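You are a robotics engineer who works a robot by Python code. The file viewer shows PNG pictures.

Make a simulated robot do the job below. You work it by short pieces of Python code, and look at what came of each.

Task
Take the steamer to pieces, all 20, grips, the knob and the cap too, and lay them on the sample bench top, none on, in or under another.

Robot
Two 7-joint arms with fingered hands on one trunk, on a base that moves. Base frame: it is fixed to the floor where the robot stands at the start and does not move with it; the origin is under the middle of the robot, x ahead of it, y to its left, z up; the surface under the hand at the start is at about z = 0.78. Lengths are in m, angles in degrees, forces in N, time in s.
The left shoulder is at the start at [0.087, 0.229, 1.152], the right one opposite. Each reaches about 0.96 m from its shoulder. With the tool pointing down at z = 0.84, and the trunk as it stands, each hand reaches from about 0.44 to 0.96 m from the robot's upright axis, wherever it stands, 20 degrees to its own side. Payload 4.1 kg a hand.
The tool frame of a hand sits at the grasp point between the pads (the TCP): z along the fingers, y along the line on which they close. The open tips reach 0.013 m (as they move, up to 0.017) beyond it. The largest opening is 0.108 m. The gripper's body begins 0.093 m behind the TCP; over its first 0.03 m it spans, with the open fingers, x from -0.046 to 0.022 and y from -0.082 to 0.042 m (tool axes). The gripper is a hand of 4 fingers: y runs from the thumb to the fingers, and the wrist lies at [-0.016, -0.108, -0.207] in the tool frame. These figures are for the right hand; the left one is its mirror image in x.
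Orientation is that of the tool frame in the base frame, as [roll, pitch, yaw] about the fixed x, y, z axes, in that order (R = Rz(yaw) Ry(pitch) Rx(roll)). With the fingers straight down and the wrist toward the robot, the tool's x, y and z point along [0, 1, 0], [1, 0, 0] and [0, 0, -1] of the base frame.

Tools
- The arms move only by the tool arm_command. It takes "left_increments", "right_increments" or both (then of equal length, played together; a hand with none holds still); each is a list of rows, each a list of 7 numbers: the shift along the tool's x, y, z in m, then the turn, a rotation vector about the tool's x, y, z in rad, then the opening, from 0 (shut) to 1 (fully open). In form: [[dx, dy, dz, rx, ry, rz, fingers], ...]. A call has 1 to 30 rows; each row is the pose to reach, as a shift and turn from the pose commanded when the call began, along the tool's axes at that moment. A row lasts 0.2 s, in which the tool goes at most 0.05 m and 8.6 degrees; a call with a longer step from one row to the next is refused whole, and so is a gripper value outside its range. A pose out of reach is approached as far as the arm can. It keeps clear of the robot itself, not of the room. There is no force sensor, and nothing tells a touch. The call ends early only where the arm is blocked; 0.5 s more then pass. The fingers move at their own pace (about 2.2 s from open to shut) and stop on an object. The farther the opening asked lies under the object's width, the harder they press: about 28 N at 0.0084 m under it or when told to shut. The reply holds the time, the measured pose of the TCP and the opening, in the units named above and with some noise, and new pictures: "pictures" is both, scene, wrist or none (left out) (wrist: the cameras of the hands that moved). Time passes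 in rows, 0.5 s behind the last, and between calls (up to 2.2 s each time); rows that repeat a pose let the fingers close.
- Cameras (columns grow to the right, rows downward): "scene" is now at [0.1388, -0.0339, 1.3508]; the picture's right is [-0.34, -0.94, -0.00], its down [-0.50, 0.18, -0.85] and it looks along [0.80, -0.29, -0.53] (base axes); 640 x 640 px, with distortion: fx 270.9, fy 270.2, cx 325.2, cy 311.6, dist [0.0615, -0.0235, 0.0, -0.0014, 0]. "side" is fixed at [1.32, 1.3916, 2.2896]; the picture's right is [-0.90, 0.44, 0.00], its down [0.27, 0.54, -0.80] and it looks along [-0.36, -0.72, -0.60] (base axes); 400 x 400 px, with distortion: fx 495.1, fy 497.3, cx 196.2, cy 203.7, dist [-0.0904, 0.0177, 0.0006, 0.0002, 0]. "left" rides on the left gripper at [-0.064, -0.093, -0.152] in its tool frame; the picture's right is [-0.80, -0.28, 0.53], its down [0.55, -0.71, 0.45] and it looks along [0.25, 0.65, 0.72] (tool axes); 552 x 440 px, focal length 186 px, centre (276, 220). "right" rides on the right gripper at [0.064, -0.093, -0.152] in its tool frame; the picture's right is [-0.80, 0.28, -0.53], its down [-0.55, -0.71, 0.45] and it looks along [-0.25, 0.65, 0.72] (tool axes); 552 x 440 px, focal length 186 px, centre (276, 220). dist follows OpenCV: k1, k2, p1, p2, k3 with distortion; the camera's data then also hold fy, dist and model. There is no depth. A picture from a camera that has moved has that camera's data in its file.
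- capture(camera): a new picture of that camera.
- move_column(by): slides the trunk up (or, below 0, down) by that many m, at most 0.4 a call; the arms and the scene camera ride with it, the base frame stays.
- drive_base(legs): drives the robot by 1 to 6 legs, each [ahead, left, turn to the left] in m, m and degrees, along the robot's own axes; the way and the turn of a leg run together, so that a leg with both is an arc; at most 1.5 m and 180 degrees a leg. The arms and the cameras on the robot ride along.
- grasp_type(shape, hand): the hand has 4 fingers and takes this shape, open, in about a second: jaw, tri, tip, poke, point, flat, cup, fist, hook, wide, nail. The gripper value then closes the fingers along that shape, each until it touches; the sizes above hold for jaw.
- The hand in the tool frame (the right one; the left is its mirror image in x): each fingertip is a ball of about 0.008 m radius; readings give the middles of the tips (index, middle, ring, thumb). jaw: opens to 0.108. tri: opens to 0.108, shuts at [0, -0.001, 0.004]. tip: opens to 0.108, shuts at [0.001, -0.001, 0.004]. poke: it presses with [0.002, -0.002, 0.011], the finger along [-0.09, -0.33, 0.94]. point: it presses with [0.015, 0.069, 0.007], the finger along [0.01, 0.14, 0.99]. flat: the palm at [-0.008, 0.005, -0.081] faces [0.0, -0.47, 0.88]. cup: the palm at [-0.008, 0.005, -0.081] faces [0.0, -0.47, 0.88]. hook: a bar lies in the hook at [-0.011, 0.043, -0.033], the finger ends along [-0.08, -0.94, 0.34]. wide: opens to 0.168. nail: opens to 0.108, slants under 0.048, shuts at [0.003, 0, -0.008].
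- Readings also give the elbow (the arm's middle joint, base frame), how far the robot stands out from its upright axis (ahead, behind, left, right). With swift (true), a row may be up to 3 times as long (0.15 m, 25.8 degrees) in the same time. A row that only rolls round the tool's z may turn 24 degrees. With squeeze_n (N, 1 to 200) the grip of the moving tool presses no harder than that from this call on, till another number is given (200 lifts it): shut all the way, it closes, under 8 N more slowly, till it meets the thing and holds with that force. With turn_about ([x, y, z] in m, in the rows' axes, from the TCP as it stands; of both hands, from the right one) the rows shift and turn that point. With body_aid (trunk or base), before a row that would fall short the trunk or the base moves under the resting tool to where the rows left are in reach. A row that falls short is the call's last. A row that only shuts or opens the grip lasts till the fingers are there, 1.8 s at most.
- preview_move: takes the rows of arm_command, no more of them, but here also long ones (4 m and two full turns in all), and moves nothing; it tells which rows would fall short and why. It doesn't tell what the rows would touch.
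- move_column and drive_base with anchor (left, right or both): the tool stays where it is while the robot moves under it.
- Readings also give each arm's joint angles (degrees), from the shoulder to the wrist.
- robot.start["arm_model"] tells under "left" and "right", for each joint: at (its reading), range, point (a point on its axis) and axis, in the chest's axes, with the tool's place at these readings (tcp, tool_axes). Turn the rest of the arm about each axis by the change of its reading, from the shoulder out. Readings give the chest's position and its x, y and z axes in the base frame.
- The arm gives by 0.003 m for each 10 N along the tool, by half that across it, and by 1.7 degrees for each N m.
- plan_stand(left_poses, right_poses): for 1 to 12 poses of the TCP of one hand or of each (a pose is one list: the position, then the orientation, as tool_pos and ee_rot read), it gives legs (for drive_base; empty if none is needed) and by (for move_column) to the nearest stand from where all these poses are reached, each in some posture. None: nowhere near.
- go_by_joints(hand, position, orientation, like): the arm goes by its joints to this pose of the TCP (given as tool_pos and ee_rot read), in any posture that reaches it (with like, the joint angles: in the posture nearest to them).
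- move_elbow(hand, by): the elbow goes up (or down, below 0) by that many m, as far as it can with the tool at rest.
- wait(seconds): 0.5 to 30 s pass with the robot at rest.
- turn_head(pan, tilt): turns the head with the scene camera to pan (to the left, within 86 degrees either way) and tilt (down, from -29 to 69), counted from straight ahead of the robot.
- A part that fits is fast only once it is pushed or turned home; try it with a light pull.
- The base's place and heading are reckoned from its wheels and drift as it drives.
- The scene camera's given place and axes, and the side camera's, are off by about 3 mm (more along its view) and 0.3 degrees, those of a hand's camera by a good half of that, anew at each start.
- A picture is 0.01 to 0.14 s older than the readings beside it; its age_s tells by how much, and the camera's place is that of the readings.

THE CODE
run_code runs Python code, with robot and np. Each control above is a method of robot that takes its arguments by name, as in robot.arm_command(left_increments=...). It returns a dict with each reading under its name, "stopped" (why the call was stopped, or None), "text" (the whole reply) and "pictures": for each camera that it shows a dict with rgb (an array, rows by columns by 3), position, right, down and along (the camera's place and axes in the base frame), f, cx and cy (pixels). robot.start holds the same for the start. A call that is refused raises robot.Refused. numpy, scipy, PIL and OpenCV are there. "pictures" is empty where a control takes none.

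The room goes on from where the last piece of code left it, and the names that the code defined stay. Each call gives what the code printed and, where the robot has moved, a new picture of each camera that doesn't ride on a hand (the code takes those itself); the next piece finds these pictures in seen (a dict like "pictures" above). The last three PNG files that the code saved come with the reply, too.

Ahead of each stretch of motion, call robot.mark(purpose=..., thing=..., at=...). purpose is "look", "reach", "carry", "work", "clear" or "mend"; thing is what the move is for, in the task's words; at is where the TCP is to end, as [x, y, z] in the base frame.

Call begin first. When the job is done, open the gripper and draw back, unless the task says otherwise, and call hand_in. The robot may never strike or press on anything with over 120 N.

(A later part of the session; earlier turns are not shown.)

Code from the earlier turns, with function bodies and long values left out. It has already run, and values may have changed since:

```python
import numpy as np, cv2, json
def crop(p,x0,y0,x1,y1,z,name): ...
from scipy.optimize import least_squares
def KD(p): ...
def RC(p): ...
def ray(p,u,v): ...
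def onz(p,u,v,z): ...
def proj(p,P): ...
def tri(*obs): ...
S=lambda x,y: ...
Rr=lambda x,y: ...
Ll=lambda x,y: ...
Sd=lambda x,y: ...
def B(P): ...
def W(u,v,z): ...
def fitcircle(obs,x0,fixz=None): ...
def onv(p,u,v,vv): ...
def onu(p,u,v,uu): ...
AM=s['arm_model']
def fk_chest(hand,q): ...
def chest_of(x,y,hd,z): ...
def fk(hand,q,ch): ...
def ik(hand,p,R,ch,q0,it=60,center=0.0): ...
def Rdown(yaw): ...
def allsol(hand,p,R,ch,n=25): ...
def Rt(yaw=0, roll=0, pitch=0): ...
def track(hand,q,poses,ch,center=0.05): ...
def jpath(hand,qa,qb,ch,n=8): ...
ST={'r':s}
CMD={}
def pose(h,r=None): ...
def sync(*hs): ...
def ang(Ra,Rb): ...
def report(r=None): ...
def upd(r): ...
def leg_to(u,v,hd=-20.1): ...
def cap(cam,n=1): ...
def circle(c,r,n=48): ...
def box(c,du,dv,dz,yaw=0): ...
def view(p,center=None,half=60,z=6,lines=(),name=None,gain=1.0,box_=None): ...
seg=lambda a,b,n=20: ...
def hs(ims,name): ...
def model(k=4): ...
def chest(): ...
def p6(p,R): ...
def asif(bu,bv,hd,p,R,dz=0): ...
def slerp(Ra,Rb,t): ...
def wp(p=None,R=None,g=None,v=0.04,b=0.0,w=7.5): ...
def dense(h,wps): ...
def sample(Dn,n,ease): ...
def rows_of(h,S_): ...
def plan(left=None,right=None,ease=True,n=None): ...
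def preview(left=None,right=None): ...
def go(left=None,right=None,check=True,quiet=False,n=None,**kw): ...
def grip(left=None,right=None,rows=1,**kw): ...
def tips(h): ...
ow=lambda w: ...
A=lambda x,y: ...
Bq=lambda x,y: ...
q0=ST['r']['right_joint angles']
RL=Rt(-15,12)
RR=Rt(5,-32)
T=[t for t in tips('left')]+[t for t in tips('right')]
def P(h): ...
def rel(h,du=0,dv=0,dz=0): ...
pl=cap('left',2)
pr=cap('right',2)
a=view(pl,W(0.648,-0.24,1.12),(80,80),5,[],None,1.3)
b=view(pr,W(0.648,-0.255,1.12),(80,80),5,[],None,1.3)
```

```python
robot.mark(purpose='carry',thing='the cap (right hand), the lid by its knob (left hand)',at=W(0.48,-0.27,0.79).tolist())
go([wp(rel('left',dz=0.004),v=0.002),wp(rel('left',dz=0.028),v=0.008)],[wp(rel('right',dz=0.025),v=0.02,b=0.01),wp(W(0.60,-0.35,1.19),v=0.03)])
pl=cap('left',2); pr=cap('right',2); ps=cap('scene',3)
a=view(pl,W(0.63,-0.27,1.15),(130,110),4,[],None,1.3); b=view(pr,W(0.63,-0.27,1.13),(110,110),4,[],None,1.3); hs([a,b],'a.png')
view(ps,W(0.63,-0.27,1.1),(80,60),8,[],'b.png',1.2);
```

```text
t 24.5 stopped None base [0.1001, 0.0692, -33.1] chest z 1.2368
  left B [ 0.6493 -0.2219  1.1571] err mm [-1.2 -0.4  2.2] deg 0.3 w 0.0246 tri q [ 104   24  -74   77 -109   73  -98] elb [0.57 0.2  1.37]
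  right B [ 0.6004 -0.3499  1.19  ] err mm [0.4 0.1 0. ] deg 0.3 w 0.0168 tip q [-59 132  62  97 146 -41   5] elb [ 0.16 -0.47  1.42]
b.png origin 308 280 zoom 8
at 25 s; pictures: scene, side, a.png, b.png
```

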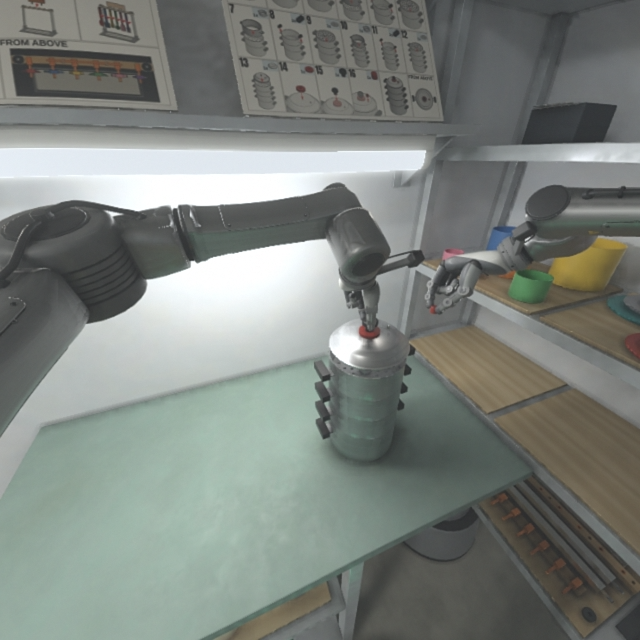

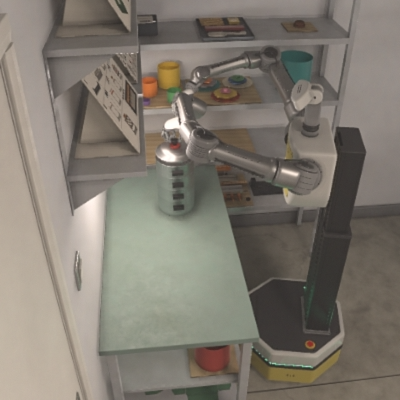

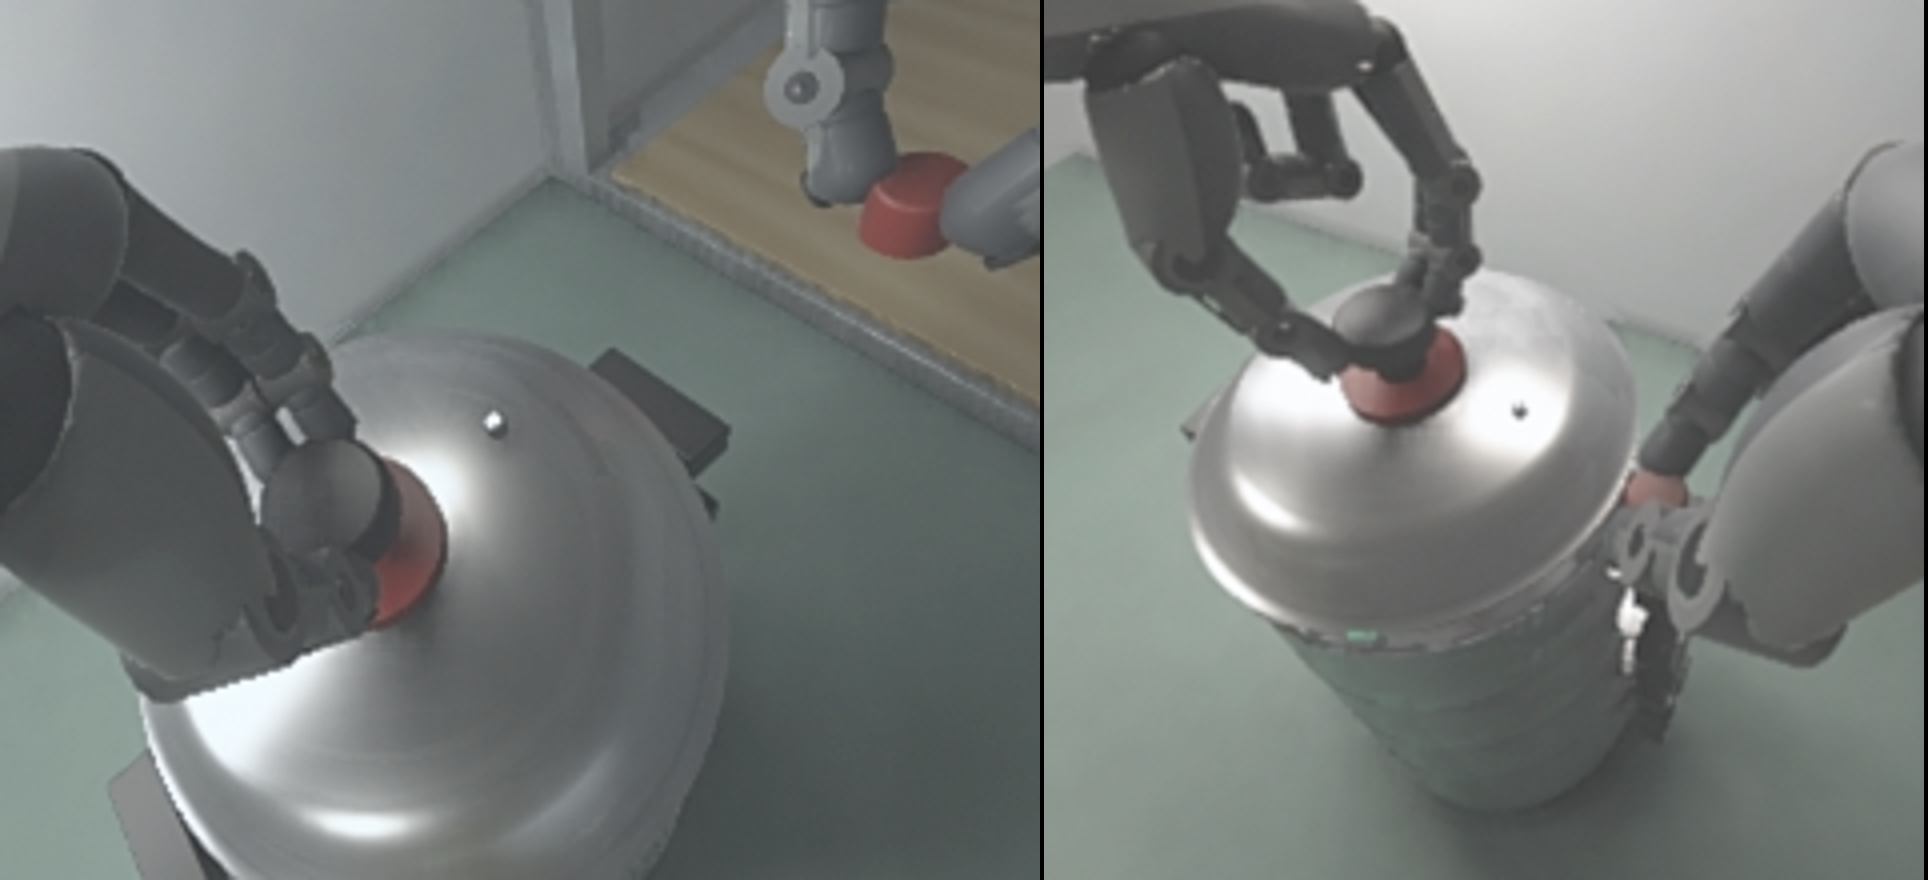

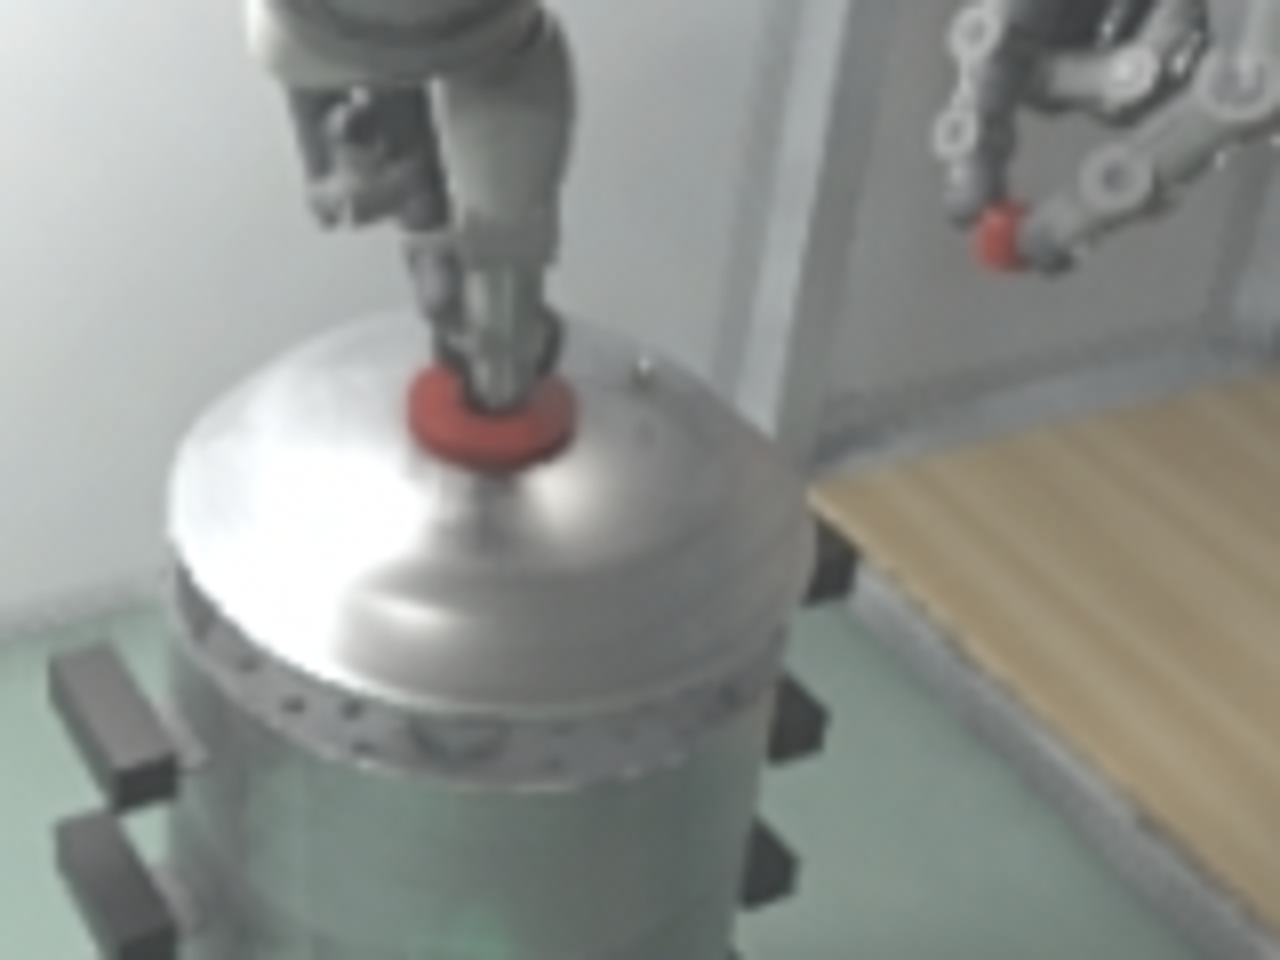

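```python
def crp(p,center,half,z):
    u,v=proj(p,center)[0]; hw,hh=(half,half) if np.isscalar(half) else half
    x0,y0=int(u-hw),int(v-hh); return lambda x,y:(p,x0+x/z,y0+y/z)
A=crp(pl,W(0.63,-0.27,1.15),(130,110),4); Bq0=crp(pr,W(0.63,-0.27,1.13),(110,110),4); Bq=lambda x,y:Bq0(x-1044,y); S=crp(ps,W(0.63,-0.27,1.1),(80,60),8)
def fit3(obs,c0,r0=None):
    def f(x):
        n=np.array([x[4],x[5],1.]); out=[]
        for p,u,v in obs:
            o,d=ray(p,u,v); X=o+d*((x[:3]-o)@n)/(d@n); out.append(np.linalg.norm(X-x[:3])-(r0 or x[3]))
        return out
    r=least_squares(f,list(c0)+[0.09,0,0]); x=r.x
    print('centre',B(x[:3]),'r',round(r0 or x[3],4),'tilt normal (u,v) deg',np.degrees(B([x[4],x[5],0])[:2]).round(1),np.round(r.fun*1000,1)); return x
x=fit3([A(420,326),A(600,390),A(700,510),A(728,620),A(700,780),A(142,710),A(200,850),Bq(1188,490),Bq(1250,600),Bq(1390,635),Bq(1550,570),Bq(1637,410),Bq(1560,292),Bq(1230,390),S(170,510),S(300,655),S(520,708),S(740,650),S(815,530)],W(0.648,-0.222,1.09))
print(B(tri(A(320,500),Bq(1383,312))[0]), 'tcp',B(pose('left')[0]))
LID=(0.60,0.09)
Lw=[wp(rel('left',dz=0.03),b=0.02,v=0.025),wp(W(0.61,0.07,1.18),Rt(-10,12),b=0.08,v=0.035),wp(W(*LID,0.875),v=0.035)]
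preview(Lw)
q=np.array([0.4,123.1,19.8,115.8,119.2,-55.1,14.5])
print(track('right',q,[(W(0.64,-0.32,1.17),Rt(5,-32))],chest(),0))
```

```text
centre [ 0.646  -0.2249  1.1003] r 0.0891 tilt normal (u,v) deg [-1.7  1.3] [ 1.8 -2.6 -1.3 -0.7  0.1  0.4  2.2  0.4 -0.8  0.6  0.3 -0.4 -0.5 -2.3  0.2 -0.6 -0.5  0.3  3.2]
[ 0.647  -0.2225  1.1603] tcp [ 0.6493 -0.2219  1.1571]
preview 19 rows: every row is in reach
[(array([-57., 142.,  54.,  90., 159., -36.,  -4.]), np.float64(0.0), np.float64(0.0), array([ 0.22, -0.44,  1.44]))]
at 25 s; pictures: scene, side
```

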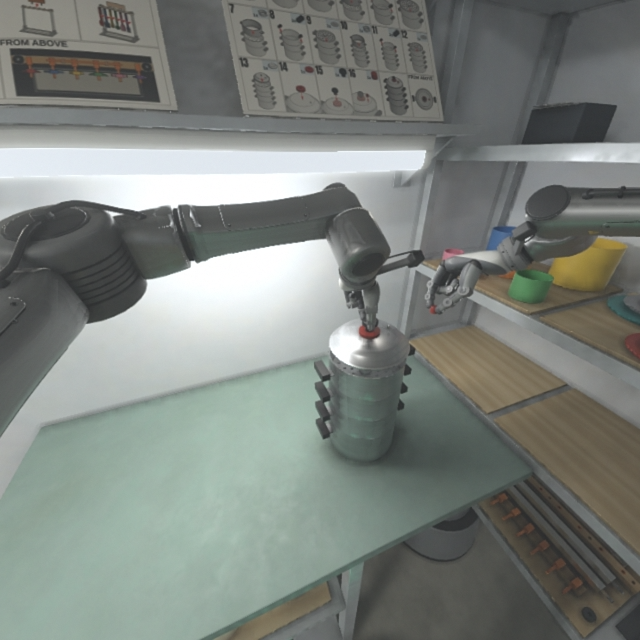

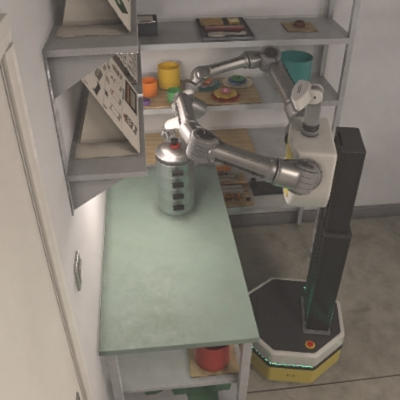

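```python
robot.mark(purpose='carry',thing='the lid',at=W(*LID,0.843).tolist())
go(Lw)
def sim(h,wps,q=None,verbose=False):
    q=np.array(ST['r'][h+'_joint angles'] if q is None else q); ch=chest(); S_=plan(**{h:wps})[h]
    mv=[9,9]; emax=0; lim=np.array(AM[h]['range']); mg=999
    for p,R,g in S_:
        q,e,er,pts=ik(h,p,R,ch,q,8,0); emax=max(emax,e+er/300); mv=[min(mv[0],B(pts[3])[1]),min(mv[1],B(pts[5])[1])]
        if verbose: print(B(p).round(2),q.round(),round(e,3),B(pts[3]).round(2),B(pts[5]).round(2))
    return q,emax,np.round(mv,3),B(pts[3]).round(2)
Rend=Rt(-10,-15)
res=[]
for u in (0.38,0.44,0.5):
  for v in (-0.38,-0.25,-0.1):
    for z in (1.15,1.27):
      for Rm in (Rt(20,0),Rt(-10,-10)):
        w=[wp(W(u,v,z),Rm,b=0.05),wp(W(0.48,-0.25,0.86),Rend)]
        q,e,mv,el=sim('right',w); q1=sim('right',w[:1])[0]
        print(u,v,z,q1.round(),'->',q.round(),round(e,3),mv,el)
```

```text
t 29.6 stopped None base [0.1001, 0.0692, -33.1] chest z 1.235
  left B [0.6007 0.087  0.875 ] err mm [ 0.7 -3.   0. ] deg 0.1 w 0.0237 tri q [  69   56  -84  124 -146   67  -76] elb [0.56 0.47 1.21]
  right B [ 0.6003 -0.3495  1.19  ] err mm [0.3 0.5 0. ] deg 0.3 w 0.0168 tip q [-59 132  63  96 146 -41   5] elb [ 0.16 -0.48  1.42]
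0.38 -0.38 1.15 [-42.  93.  60. 139. 103. -61.  10.] -> [-63. 144.  13. 127. -30. -25. 169.] 0.082 [-0.51  -0.479] [ 0.23 -0.45  1.41]
0.38 -0.38 1.15 [-63.  94.  74. 141.  92. -56.  45.] -> [-63. 144.  13. 127. -30. -25. 169.] 0.193 [-0.514 -0.477] [ 0.23 -0.45  1.41]
0.38 -0.38 1.27 [-31.  98.  70. 129. 118. -77.  11.] -> [-63. 144.  13. 127. -30. -25. 169.] 0.082 [-0.512 -0.479] [ 0.23 -0.45  1.41]
0.38 -0.38 1.27 [-25.  95.  66. 135. 106. -81.  48.] -> [-63. 144.  13. 127. -30. -25. 169.] 0.082 [-0.515 -0.478] [ 0.23 -0.45  1.41]
0.38 -0.25 1.15 [-63. 110.  82. 141. 107. -54.  25.] -> [-63. 144.  13. 127. -30. -25. 169.] 0.082 [-0.503 -0.469] [ 0.23 -0.45  1.41]
0.38 -0.25 1.15 [-63. 111.  82. 141.  98. -60.  60.] -> [-63. 144.  13. 127. -30. -25. 169.] 0.098 [-0.504 -0.468] [ 0.23 -0.45  1.41]
0.38 -0.25 1.27 [-46. 109.  90. 141. 117. -68.  33.] -> [-63. 144.  13. 127. -30. -25. 169.] 0.082 [-0.502 -0.47 ] [ 0.23 -0.45  1.41]
0.38 -0.25 1.27 [-42. 110.  87. 141. 111. -75.  66.] -> [-63. 144.  13. 127. -30. -25. 169.] 0.082 [-0.501 -0.468] [ 0.23 -0.45  1.41]
0.38 -0.1 1.15 [-44. 137.  74. 141. 105. -50.  56.] -> [-63. 144.  13. 127. -30. -25. 169.] 0.12 [-0.491 -0.464] [ 0.23 -0.45  1.41]
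0.38 -0.1 1.15 [-60. 138.  93. 141.  97. -70.  94.] -> [-63. 144.  13. 127. -30. -25. 169.] 0.138 [-0.493 -0.463] [ 0.23 -0.45  1.41]
0.38 -0.1 1.27 [  7. 144.  44. 141. 139. -42.  38.] -> [-63. 144.  13. 127. -30. -25. 169.] 0.097 [-0.476 -0.464] [ 0.23 -0.45  1.41]
0.38 -0.1 1.27 [ 19. 144.  33. 141. 140. -41.  70.] -> [-63. 144.  13. 127. -30. -25. 169.] 0.111 [-0.488 -0.463] [ 0.23 -0.45  1.41]
0.44 -0.38 1.15 [-42. 104.  54. 133. 102. -52.  11.] -> [-63. 144.  13. 127. -30. -25. 169.] 0.082 [-0.509 -0.479] [ 0.23 -0.45  1.41]
0.44 -0.38 1.15 [-33. 100.  45. 138.  85. -57.  53.] -> [-63. 144.  13. 127. -30. -25. 169.] 0.082 [-0.514 -0.475] [ 0.23 -0.45  1.41]
0.44 -0.38 1.27 [-33. 108.  64. 122. 117. -68.   9.] -> [-63. 144.  13. 127. -30. -25. 169.] 0.082 [-0.508 -0.478] [ 0.23 -0.45  1.41]
0.44 -0.38 1.27 [-24. 105.  56. 129. 104. -71.  48.] -> [-63. 144.  13. 127. -30. -25. 169.] 0.082 [-0.512 -0.476] [ 0.23 -0.45  1.41]
0.44 -0.25 1.15 [-63. 117.  77. 141.  94. -49.  35.] -> [-63. 144.  13. 127. -30. -25. 169.] 0.082 [-0.5   -0.465] [ 0.23 -0.45  1.41]
0.44 -0.25 1.15 [-63. 118.  76. 141.  85. -55.  71.] -> [-63. 144.  13. 127. -30. -25. 169.] 0.082 [-0.5   -0.463] [ 0.23 -0.45  1.41]
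0.44 -0.25 1.27 [-24. 117.  60. 136. 114. -59.  32.] -> [-63. 144.  13. 127. -30. -25. 169.] 0.082 [-0.499 -0.466] [ 0.23 -0.45  1.41]
0.44 -0.25 1.27 [-25. 116.  62. 141. 103. -65.  71.] -> [-63. 144.  13. 127. -30. -25. 169.] 0.082 [-0.497 -0.464] [ 0.23 -0.45  1.41]
0.44 -0.1 1.15 [-63. 142.  86. 141.  88. -54.  64.] -> [-63. 144.  13. 127. -30. -25. 169.] 0.082 [-0.48  -0.462] [ 0.23 -0.45  1.41]
0.44 -0.1 1.15 [-63. 144.  88. 141.  84. -65.  99.] -> [-63. 144.  13. 127. -30. -25. 169.] 0.091 [-0.48  -0.461] [ 0.23 -0.45  1.41]
0.44 -0.1 1.27 [-28. 137.  73. 141. 110. -51.  58.] -> [-63. 144.  13. 127. -30. -25. 169.] 0.082 [-0.471 -0.462] [ 0.23 -0.45  1.41]
0.44 -0.1 1.27 [-38. 138.  84. 141. 104. -65.  94.] -> [-63. 144.  13. 127. -30. -25. 169.] 0.082 [-0.471 -0.461] [ 0.23 -0.45  1.41]
0.5 -0.38 1.15 [-44. 116.  50. 124. 106. -43.  10.] -> [-63. 144.  13. 127. -30. -25. 169.] 0.082 [-0.499 -0.478] [ 0.23 -0.45  1.41]
0.5 -0.38 1.15 [-31. 115.  34. 131.  86. -44.  56.] -> [-63. 144.  13. 127. -30. -25. 169.] 0.082 [-0.497 -0.474] [ 0.23 -0.45  1.41]
0.5 -0.38 1.27 [-37. 118.  60. 114. 119. -60.   6.] -> [-63. 144.  13. 127. -30. -25. 169.] 0.082 [-0.498 -0.478] [ 0.23 -0.45  1.41]
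0.5 -0.38 1.27 [-24. 116.  48. 121. 105. -60.  46.] -> [-63. 144.  13. 127. -30. -25. 169.] 0.082 [-0.498 -0.474] [ 0.23 -0.45  1.41]
0.5 -0.25 1.15 [-33. 129.  39. 138.  89. -33.  42.] -> [-63. 144.  13. 127. -30. -25. 169.] 0.082 [-0.484 -0.465] [ 0.23 -0.45  1.41]
0.5 -0.25 1.15 [-63. 123.  71. 141.  71. -52.  82.] -> [-63. 144.  13. 127. -30. -25. 169.] 0.082 [-0.471 -0.457] [ 0.23 -0.45  1.41]
0.5 -0.25 1.27 [-28. 127.  56. 127. 115. -51.  28.] -> [-63. 144.  13. 127. -30. -25. 169.] 0.082 [-0.494 -0.466] [ 0.23 -0.45  1.41]
0.5 -0.25 1.27 [-15. 129.  42. 133. 103. -51.  68.] -> [-63. 144.  13. 127. -30. -25. 169.] 0.082 [-0.493 -0.46 ] [ 0.23 -0.45  1.41]
0.5 -0.1 1.15 [-63. 143.  80. 141.  74. -50.  71.] -> [-63. 144.  13. 127. -30. -25. 169.] 0.082 [-0.47 -0.46] [ 0.23 -0.45  1.41]
0.5 -0.1 1.15 [-63. 144.  81. 141.  72. -61. 105.] -> [-63. 144.  13. 127. -30. -25. 169.] 0.082 [-0.47  -0.458] [ 0.23 -0.45  1.41]
0.5 -0.1 1.27 [-27. 144.  63. 133. 108. -44.  53.] -> [-63. 144.  13. 127. -30. -25. 169.] 0.082 [-0.469 -0.461] [ 0.23 -0.45  1.41]
0.5 -0.1 1.27 [-28. 144.  66. 137.  98. -53.  94.] -> [-63. 144.  13. 127. -30. -25. 169.] 0.082 [-0.469 -0.459] [ 0.23 -0.45  1.41]
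at 30 s; pictures: scene, side
```

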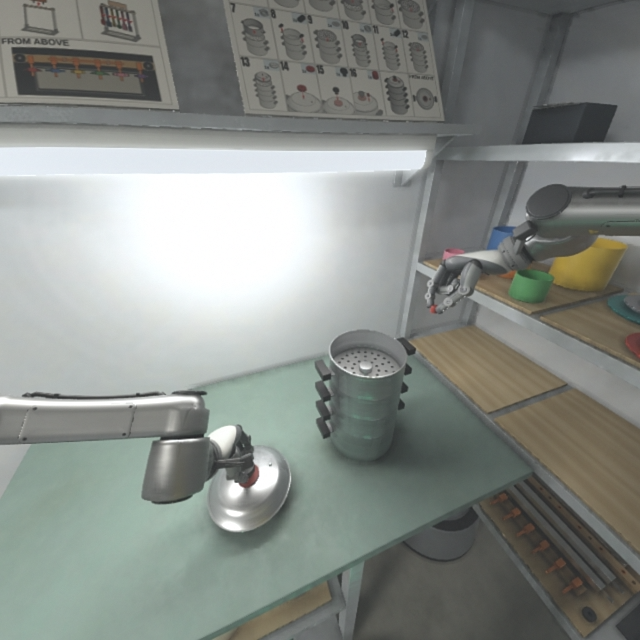

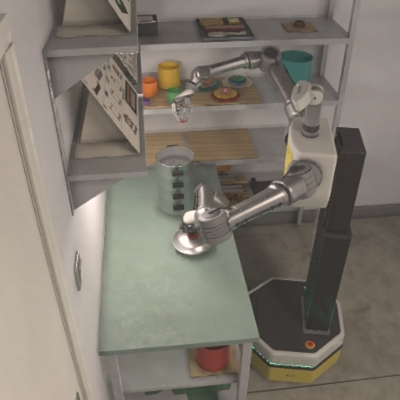

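```python
go([wp(W(*LID,0.852),v=0.015),wp(W(*LID,0.841),v=0.005)])
pl=cap('left',2); pr=cap('right',3); ps=cap('scene',4)
a=view(pl,W(*LID,0.80),(130,110),4,[circle(W(*LID,0.78),0.09)],None,1.3); b=view(ps,W(*LID,0.8),(60,60),7,[circle(W(*LID,0.78),0.09)],None,1.3); hs([a,b],'a.png')
view(pr,W(0.648,-0.222,1.05),(90,80),7,[],'b.png',1.2); view(ps,W(0.648,-0.222,1.04),(60,45),10,[],'c.png',1.2);
```

```text
t 31.1 stopped None base [0.1001, 0.0692, -33.1] chest z 1.2355
  left B [0.6001 0.0881 0.8496] err mm [ 0.1 -1.9  8.6] deg 0.3 w 0.0243 tri q [  66   54  -85  122 -150   66  -75] elb [0.56 0.46 1.19]
  right B [ 0.5998 -0.3497  1.1905] err mm [-0.2  0.3  0.5] deg 0.3 w 0.0168 tip q [-59 132  63  96 147 -41   4] elb [ 0.16 -0.47  1.42]
b.png origin 127 172 zoom 7
c.png origin 304 315 zoom 10
at 31 s; pictures: scene, side, a.png, b.png, c.png
```

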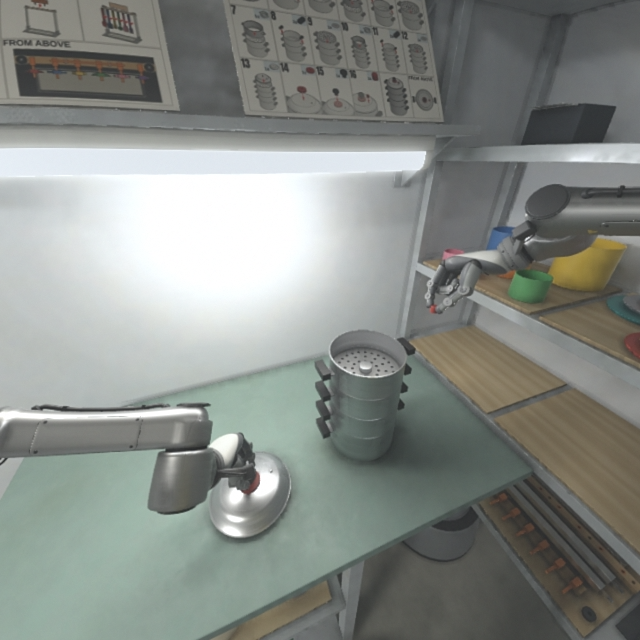

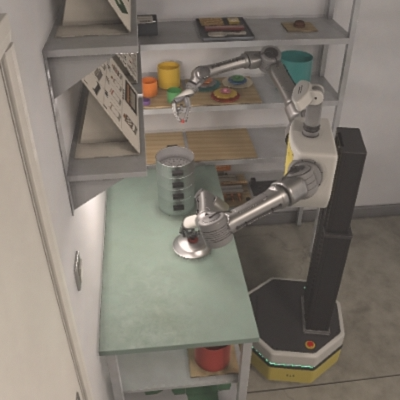

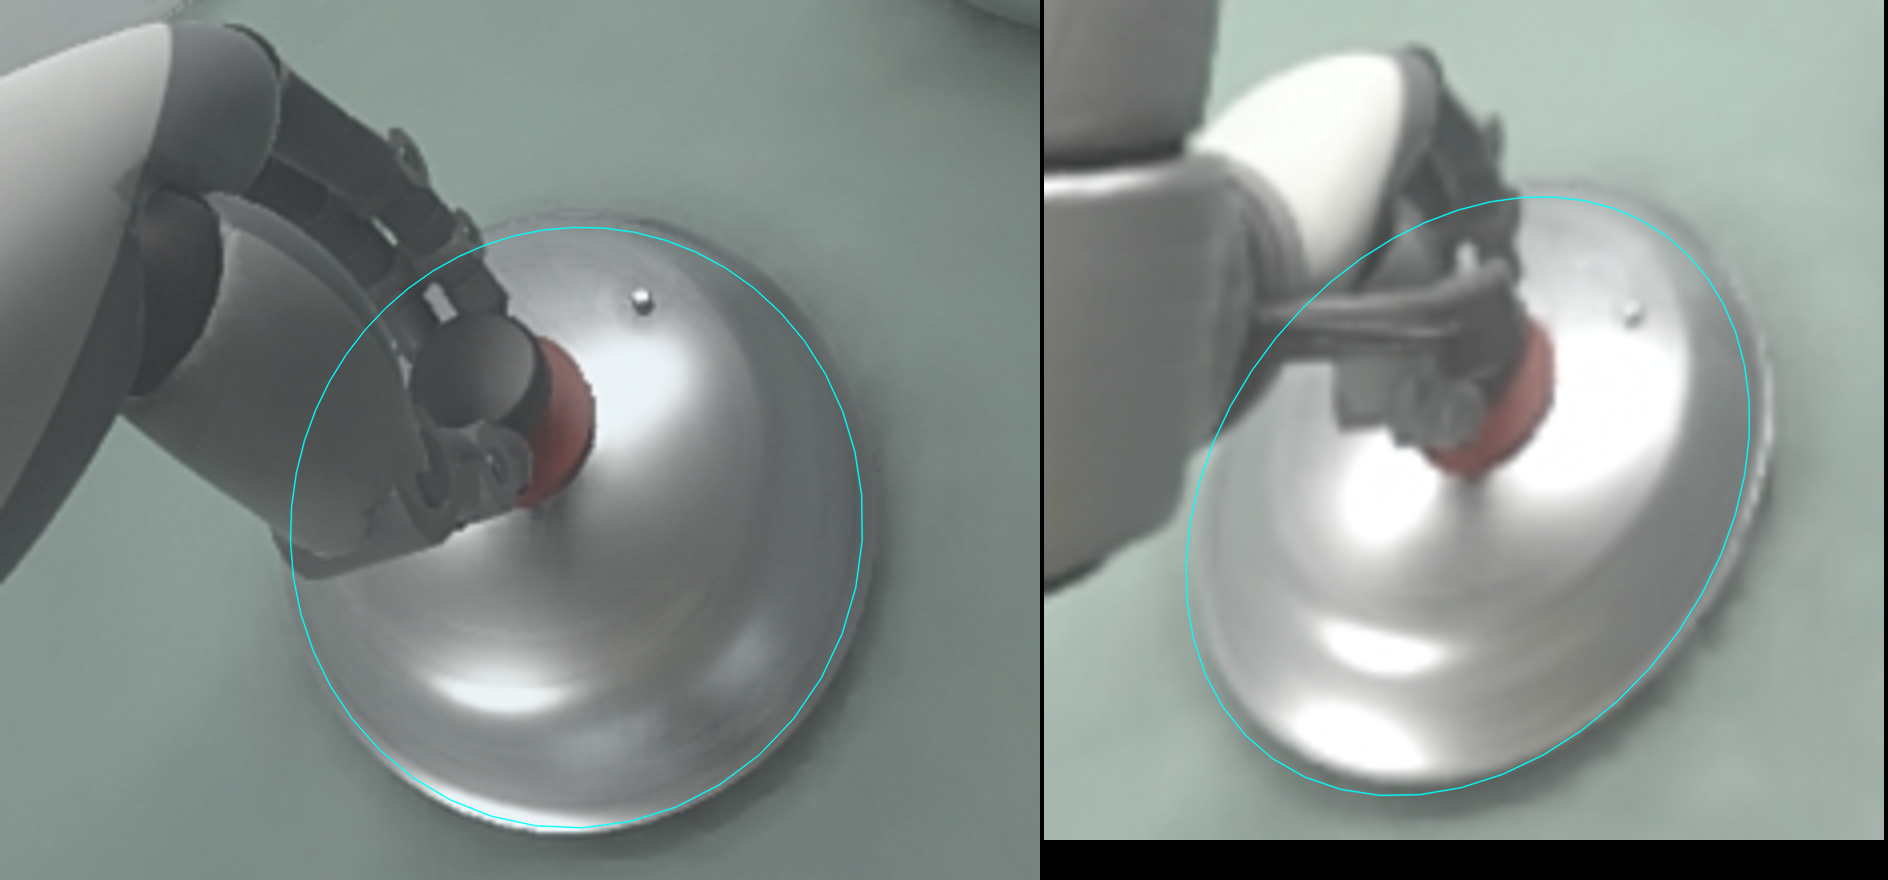

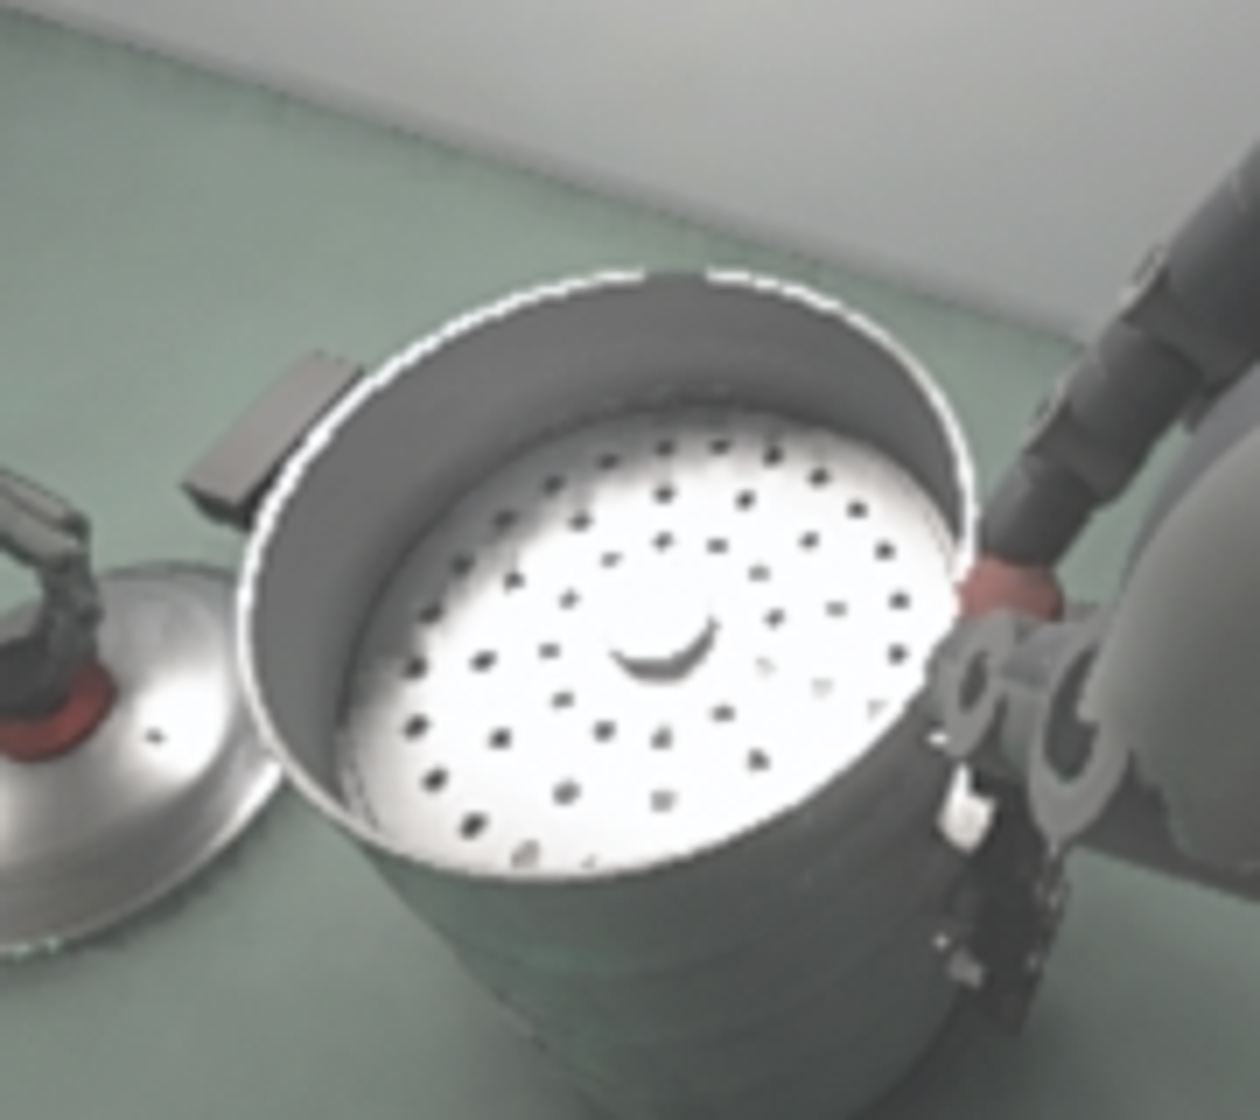

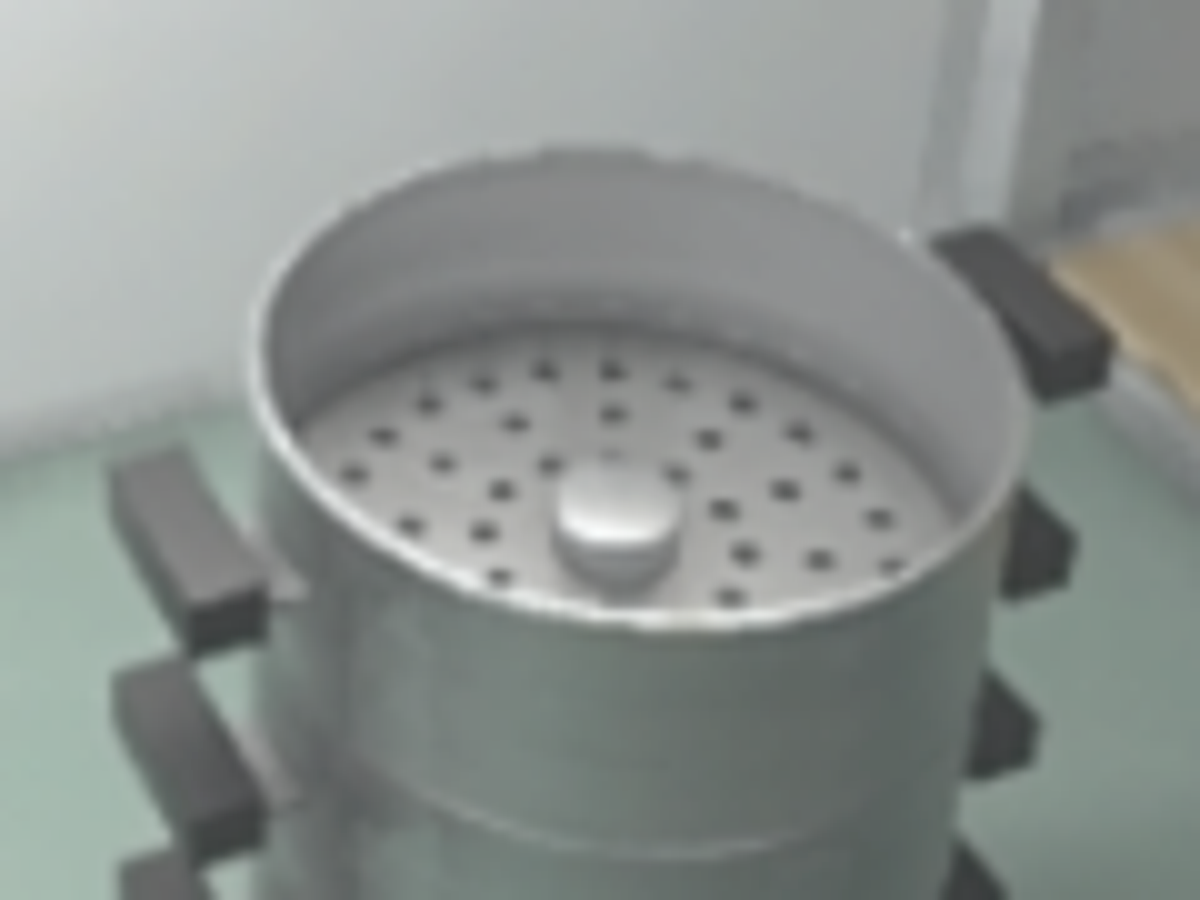

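```python
def selfmotion(h,q,dz):
    ch=chest(); p,R,pts,axs=fk(h,q,ch); z0=pts[3][2]; q=np.array(q,float); lim=np.array(AM[h]['range']); mv=9; prev=None
    for k in range(300):
        pp,RR,pts,axs=fk(h,q,ch); J=np.r_[np.cross(axs,pp-pts).T,axs.T]; n=np.linalg.svd(J)[2][-1]
        de=sum(np.cross(axs[i],pts[3]-pts[i])*n[i] for i in range(3))
        if de[2]*dz<0: n=-n
        if prev is not None and n@prev<0: break
        prev=n; qn=q+n*2
        if ((qn<lim[:,0]+2)|(qn>lim[:,1]-2)).any(): break
        q=ik(h,p,R,ch,qn,5,0)[0]; mv=min(mv,B(pts[3])[1])
        if abs(pts[3][2]-z0)>abs(dz): break
    return q,round(mv,3),B(pts[3]).round(2)
qend=ik('right',W(0.49,-0.24,0.88),Rt(-5,-25),chest(),[20,50,-40,120,30,-70,50],60,0); print(qend[0].round(),qend[1],B(qend[3][3]))
for via,Rm in [((0.44,-0.36,1.17),Rt(5,-10)),((0.48,-0.36,1.2),Rt(5,-10)),((0.42,-0.33,1.2),Rt(10,-10)),((0.48,-0.25,1.2),Rt(10,-10))]:
    q,e,mv,el=sim('right',[wp(W(*via),Rm)]); print(via,q.round(),round(e,3),mv,el)
    q2,mv2,el2=selfmotion('right',q,-0.25); print('   elbow down',q2.round(),mv2,el2)
    q3,e,mv,el=sim('right',[wp(W(0.49,-0.24,0.80),Rt(-5,-25))],q2); print('   then',q3.round(),round(e,3),mv,el)
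    pts=[fk('right',q*(1-t)+qend[0]*t,chest()) for t in np.linspace(0,1,15)]
    print('   joint path min v tcp/wrist/elbow',[round(min(B(f(x))[1] for x in pts),3) for f in (lambda x:x[0],lambda x:x[2][5],lambda x:x[2][3])])
```

```text
[  3.  57. -27. 134.  40. -56.  55.] 2.638398652416968e-06 [ 0.0621 -0.4674  1.0188]
(0.44, -0.36, 1.17) [-36. 104.  51. 134. 101. -54.  33.] 0.0 [-0.511 -0.477] [ 0.01 -0.51  1.34]
   elbow down [  24.   59.   24.  138.   88. -109.   37.] -0.534 [ 0.15 -0.5   1.09]
   then [ -5.  27. -11. 125.  38. -70.  25.] 0.0 [-0.465 -0.476] [ 0.04 -0.32  0.89]
   joint path min v tcp/wrist/elbow [np.float64(-0.424), np.float64(-0.473), np.float64(-0.519)]
(0.48, -0.36, 1.2) [-34. 112.  50. 127. 107. -51.  31.] 0.0 [-0.501 -0.476] [ 0.04 -0.5   1.39]
   elbow down [-63. 112.  78. 126. 105. -52.  31.] -0.503 [ 0.04 -0.5   1.38]
   then [-63. 144.  28. 131. 161.  19. -18.] 0.143 [-0.478 -0.476] [ 0.23 -0.45  1.42]
   joint path min v tcp/wrist/elbow [np.float64(-0.448), np.float64(-0.491), np.float64(-0.522)]
(0.42, -0.33, 1.2) [-34. 103.  57. 136. 108. -59.  30.] 0.0 [-0.511 -0.475] [ 0.   -0.51  1.34]
   elbow down [  30.   60.   27.  140.   98. -112.   41.] -0.535 [ 0.18 -0.5   1.11]
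   then [ -5.  25.  -9. 125.  37. -71.  23.] 0.0 [-0.458 -0.476] [ 0.05 -0.3   0.89]
   joint path min v tcp/wrist/elbow [np.float64(-0.41), np.float64(-0.467), np.float64(-0.52)]
(0.48, -0.25, 1.2) [-28. 122.  45. 137. 103. -42.  45.] 0.0 [-0.476 -0.463] [ 0.08 -0.48  1.44]
   elbow down [-63. 119.  82. 136.  98. -50.  47.] -0.495 [ 0.09 -0.5   1.4 ]
   then [-63. 144.  28. 131. 161.  19. -18.] 0.143 [-0.478 -0.476] [ 0.23 -0.45  1.42]
   joint path min v tcp/wrist/elbow [np.float64(-0.394), np.float64(-0.447), np.float64(-0.526)]
at 31 s; pictures: none, as the robot has not moved
```

```python
CAPSPOT=(0.47,-0.335)
Rcap=Rt(-15,-32)
qend=ik('right',W(*CAPSPOT,0.87),Rcap,chest(),[20,45,-20,125,50,-75,35],60,0); print(qend[0].round(),qend[1],B(qend[3][3]),B(qend[3][5]))
robot.mark(purpose='carry',thing='the cap',at=W(*CAPSPOT,0.79).tolist())
go([wp(rel('left',dz=0.007))],[wp(W(0.45,-0.31,1.17),Rt(0,-15))])
jpath('right',ST['r']['right_joint angles'],qend[0],chest())
```

```text
[ -9.  46.  -2. 128.  54. -59.  38.] 0.00014846118847892985 [-0.0028 -0.4151  0.9714] [ 0.3335 -0.4262  1.037 ]
t 32.6 stopped None base [0.1001, 0.0692, -33.1] chest z 1.2353
  left B [0.5994 0.0888 0.8491] err mm [-0.6 -1.2  1.1] deg 0.2 w 0.0241 tri q [  67   54  -85  122 -149   66  -75] elb [0.56 0.47 1.19]
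  right B [ 0.4509 -0.3111  1.172 ] err mm [ 0.9 -1.1  2. ] deg 0.5 w 0.0168 tip q [-31 107  46 140  95 -49  50] elb [ 0.02 -0.51  1.36]
0.0 tcp [ 0.45 -0.31  1.17] wr [ 0.34 -0.37  1.37] el [ 0.02 -0.51  1.36]
0.12 tcp [ 0.45 -0.35  1.15] wr [ 0.32 -0.41  1.34] el [-0.   -0.52  1.31]
0.25 tcp [ 0.44 -0.39  1.13] wr [ 0.31 -0.45  1.31] el [-0.02 -0.52  1.26]
0.38 tcp [ 0.44 -0.41  1.09] wr [ 0.3  -0.47  1.27] el [-0.03 -0.52  1.21]
0.5 tcp [ 0.44 -0.42  1.05] wr [ 0.3  -0.48  1.22] el [-0.04 -0.51  1.16]
0.62 tcp [ 0.44 -0.42  1.  ] wr [ 0.3  -0.49  1.18] el [-0.04 -0.49  1.11]
0.75 tcp [ 0.45 -0.41  0.95] wr [ 0.3  -0.48  1.13] el [-0.03 -0.47  1.06]
0.88 tcp [ 0.46 -0.38  0.91] wr [ 0.32 -0.46  1.08] el [-0.02 -0.45  1.01]
1.0 tcp [ 0.47 -0.34  0.87] wr [ 0.33 -0.43  1.04] el [-0.   -0.42  0.97]
at 33 s; pictures: scene, side
```

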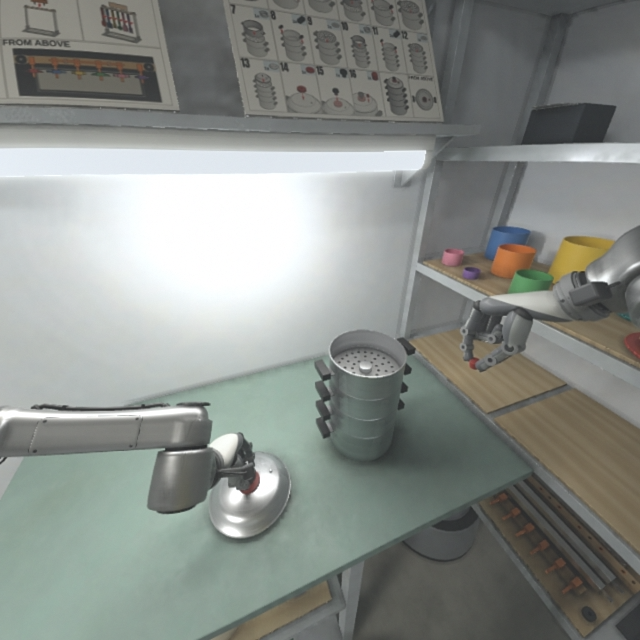

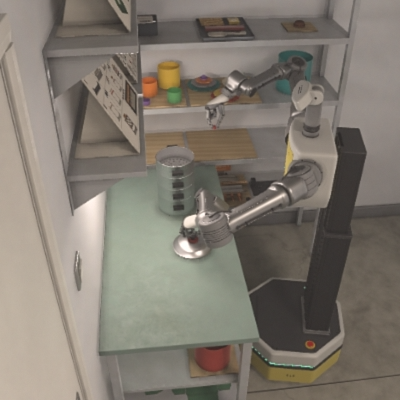

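```python
def gbj(h,p,R,like):
    x=p6(p,R); r=upd(robot.go_by_joints(hand=h,position=x[:3],orientation=x[3:],like=[float(a) for a in like])); CMD[h]=(np.array(p),R); report(); return r
r=gbj('right',W(*CAPSPOT,0.87),Rcap,qend[0]); print(r['text'][:120])
pr=cap('right',3); ps=cap('scene',3)
T=list(tips('right'))
a=view(pr,pose('right')[0],(60,60),7,T,None,1.3); b=view(ps,pose('right')[0],(30,30),14,T,None,1.3); hs([a,b],'a.png')
print([B(t) for t in T])
```

```text
t 35.1 stopped None base [0.1001, 0.0692, -33.1] chest z 1.2359
  left B [0.5991 0.089  0.8491] err mm [-0.9 -1.   1.1] deg 0.2 w 0.0241 tri q [  67   54  -86  122 -150   66  -75] elb [0.56 0.47 1.19]
  right B [ 0.469  -0.3341  0.8708] err mm [-1.   0.9  0.8] deg 0.2 w 0.0177 tip q [-10  47  -2 129  53 -58  40] elb [-0.01 -0.42  0.98]
t: 35.1
left_tool_pos: [0.5932, -0.1223, 0.8491]
left_ee_rot: [179.9, 12.0, 59.7]
left_width: 0.0241
left_shape: tri
lef
[array([ 0.4799, -0.3343,  0.8699]), array([ 0.4557, -0.3736,  0.9203]), array([ 0.4482, -0.3924,  0.9174]), array([ 0.4552, -0.3295,  0.8694])]
at 35 s; pictures: scene, side, a.png
```

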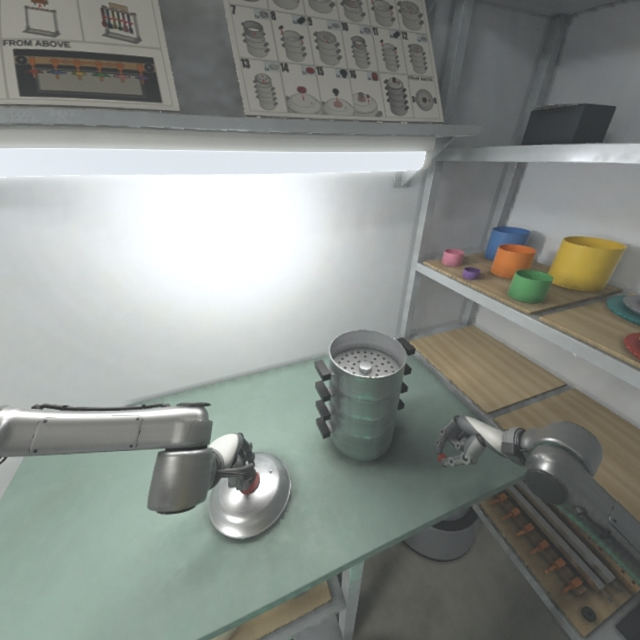

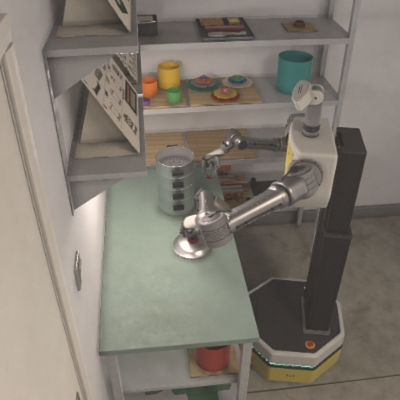

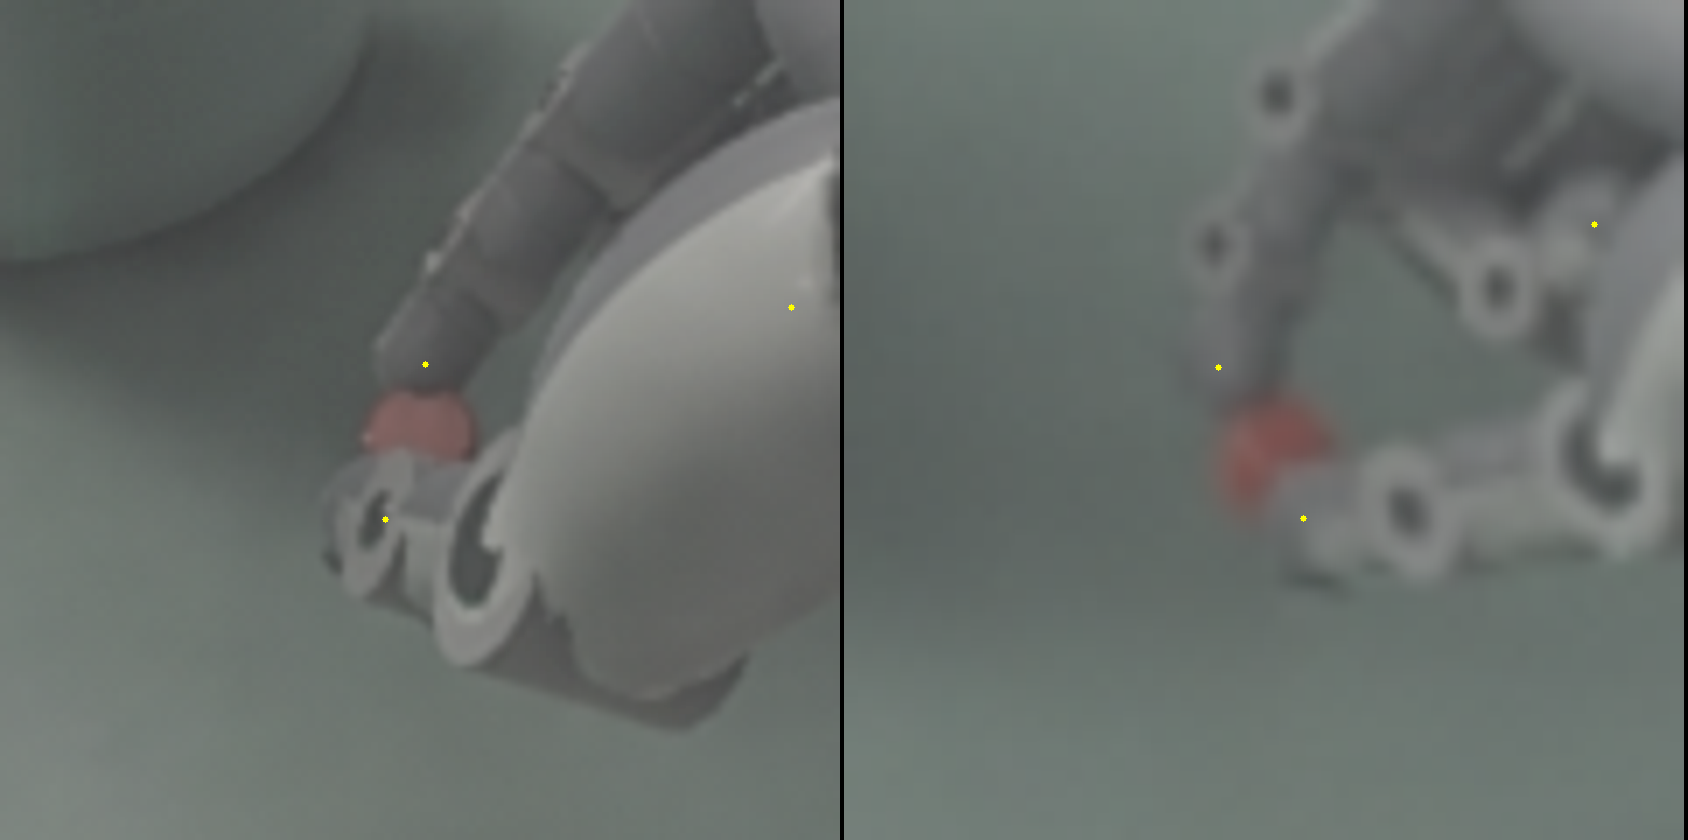

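```python
go(right=[wp(W(*CAPSPOT,0.80),v=0.03),wp(W(*CAPSPOT,0.791),v=0.005)])
pr=cap('right',3); ps=cap('scene',4)
T=list(tips('right'))
a=view(pr,pose('right')[0],(60,60),7,T,None,1.5); b=view(ps,pose('right')[0],(30,30),14,T,None,1.5); hs([a,b],'a.png')
print([B(t) for t in T])
```

```text
t 36.8 stopped None base [0.1, 0.0692, -33.1] chest z 1.236
  left B [0.5991 0.0891 0.8491] err mm [-0.9 -0.9  1.1] deg 0.2 w 0.0241 tri q [  67   54  -86  122 -150   66  -75] elb [0.56 0.47 1.19]
  right B [ 0.4696 -0.3355  0.7927] err mm [-0.4 -0.5  1.7] deg 0.2 w 0.0162 tip q [-11  43  -7 120  50 -51  32] elb [-0.01 -0.4   0.95]
[array([ 0.4798, -0.3353,  0.7907]), array([ 0.4563, -0.375 ,  0.8421]), array([ 0.4497, -0.3931,  0.8384]), array([ 0.4562, -0.3307,  0.7909])]
at 37 s; pictures: scene, side, a.png
```

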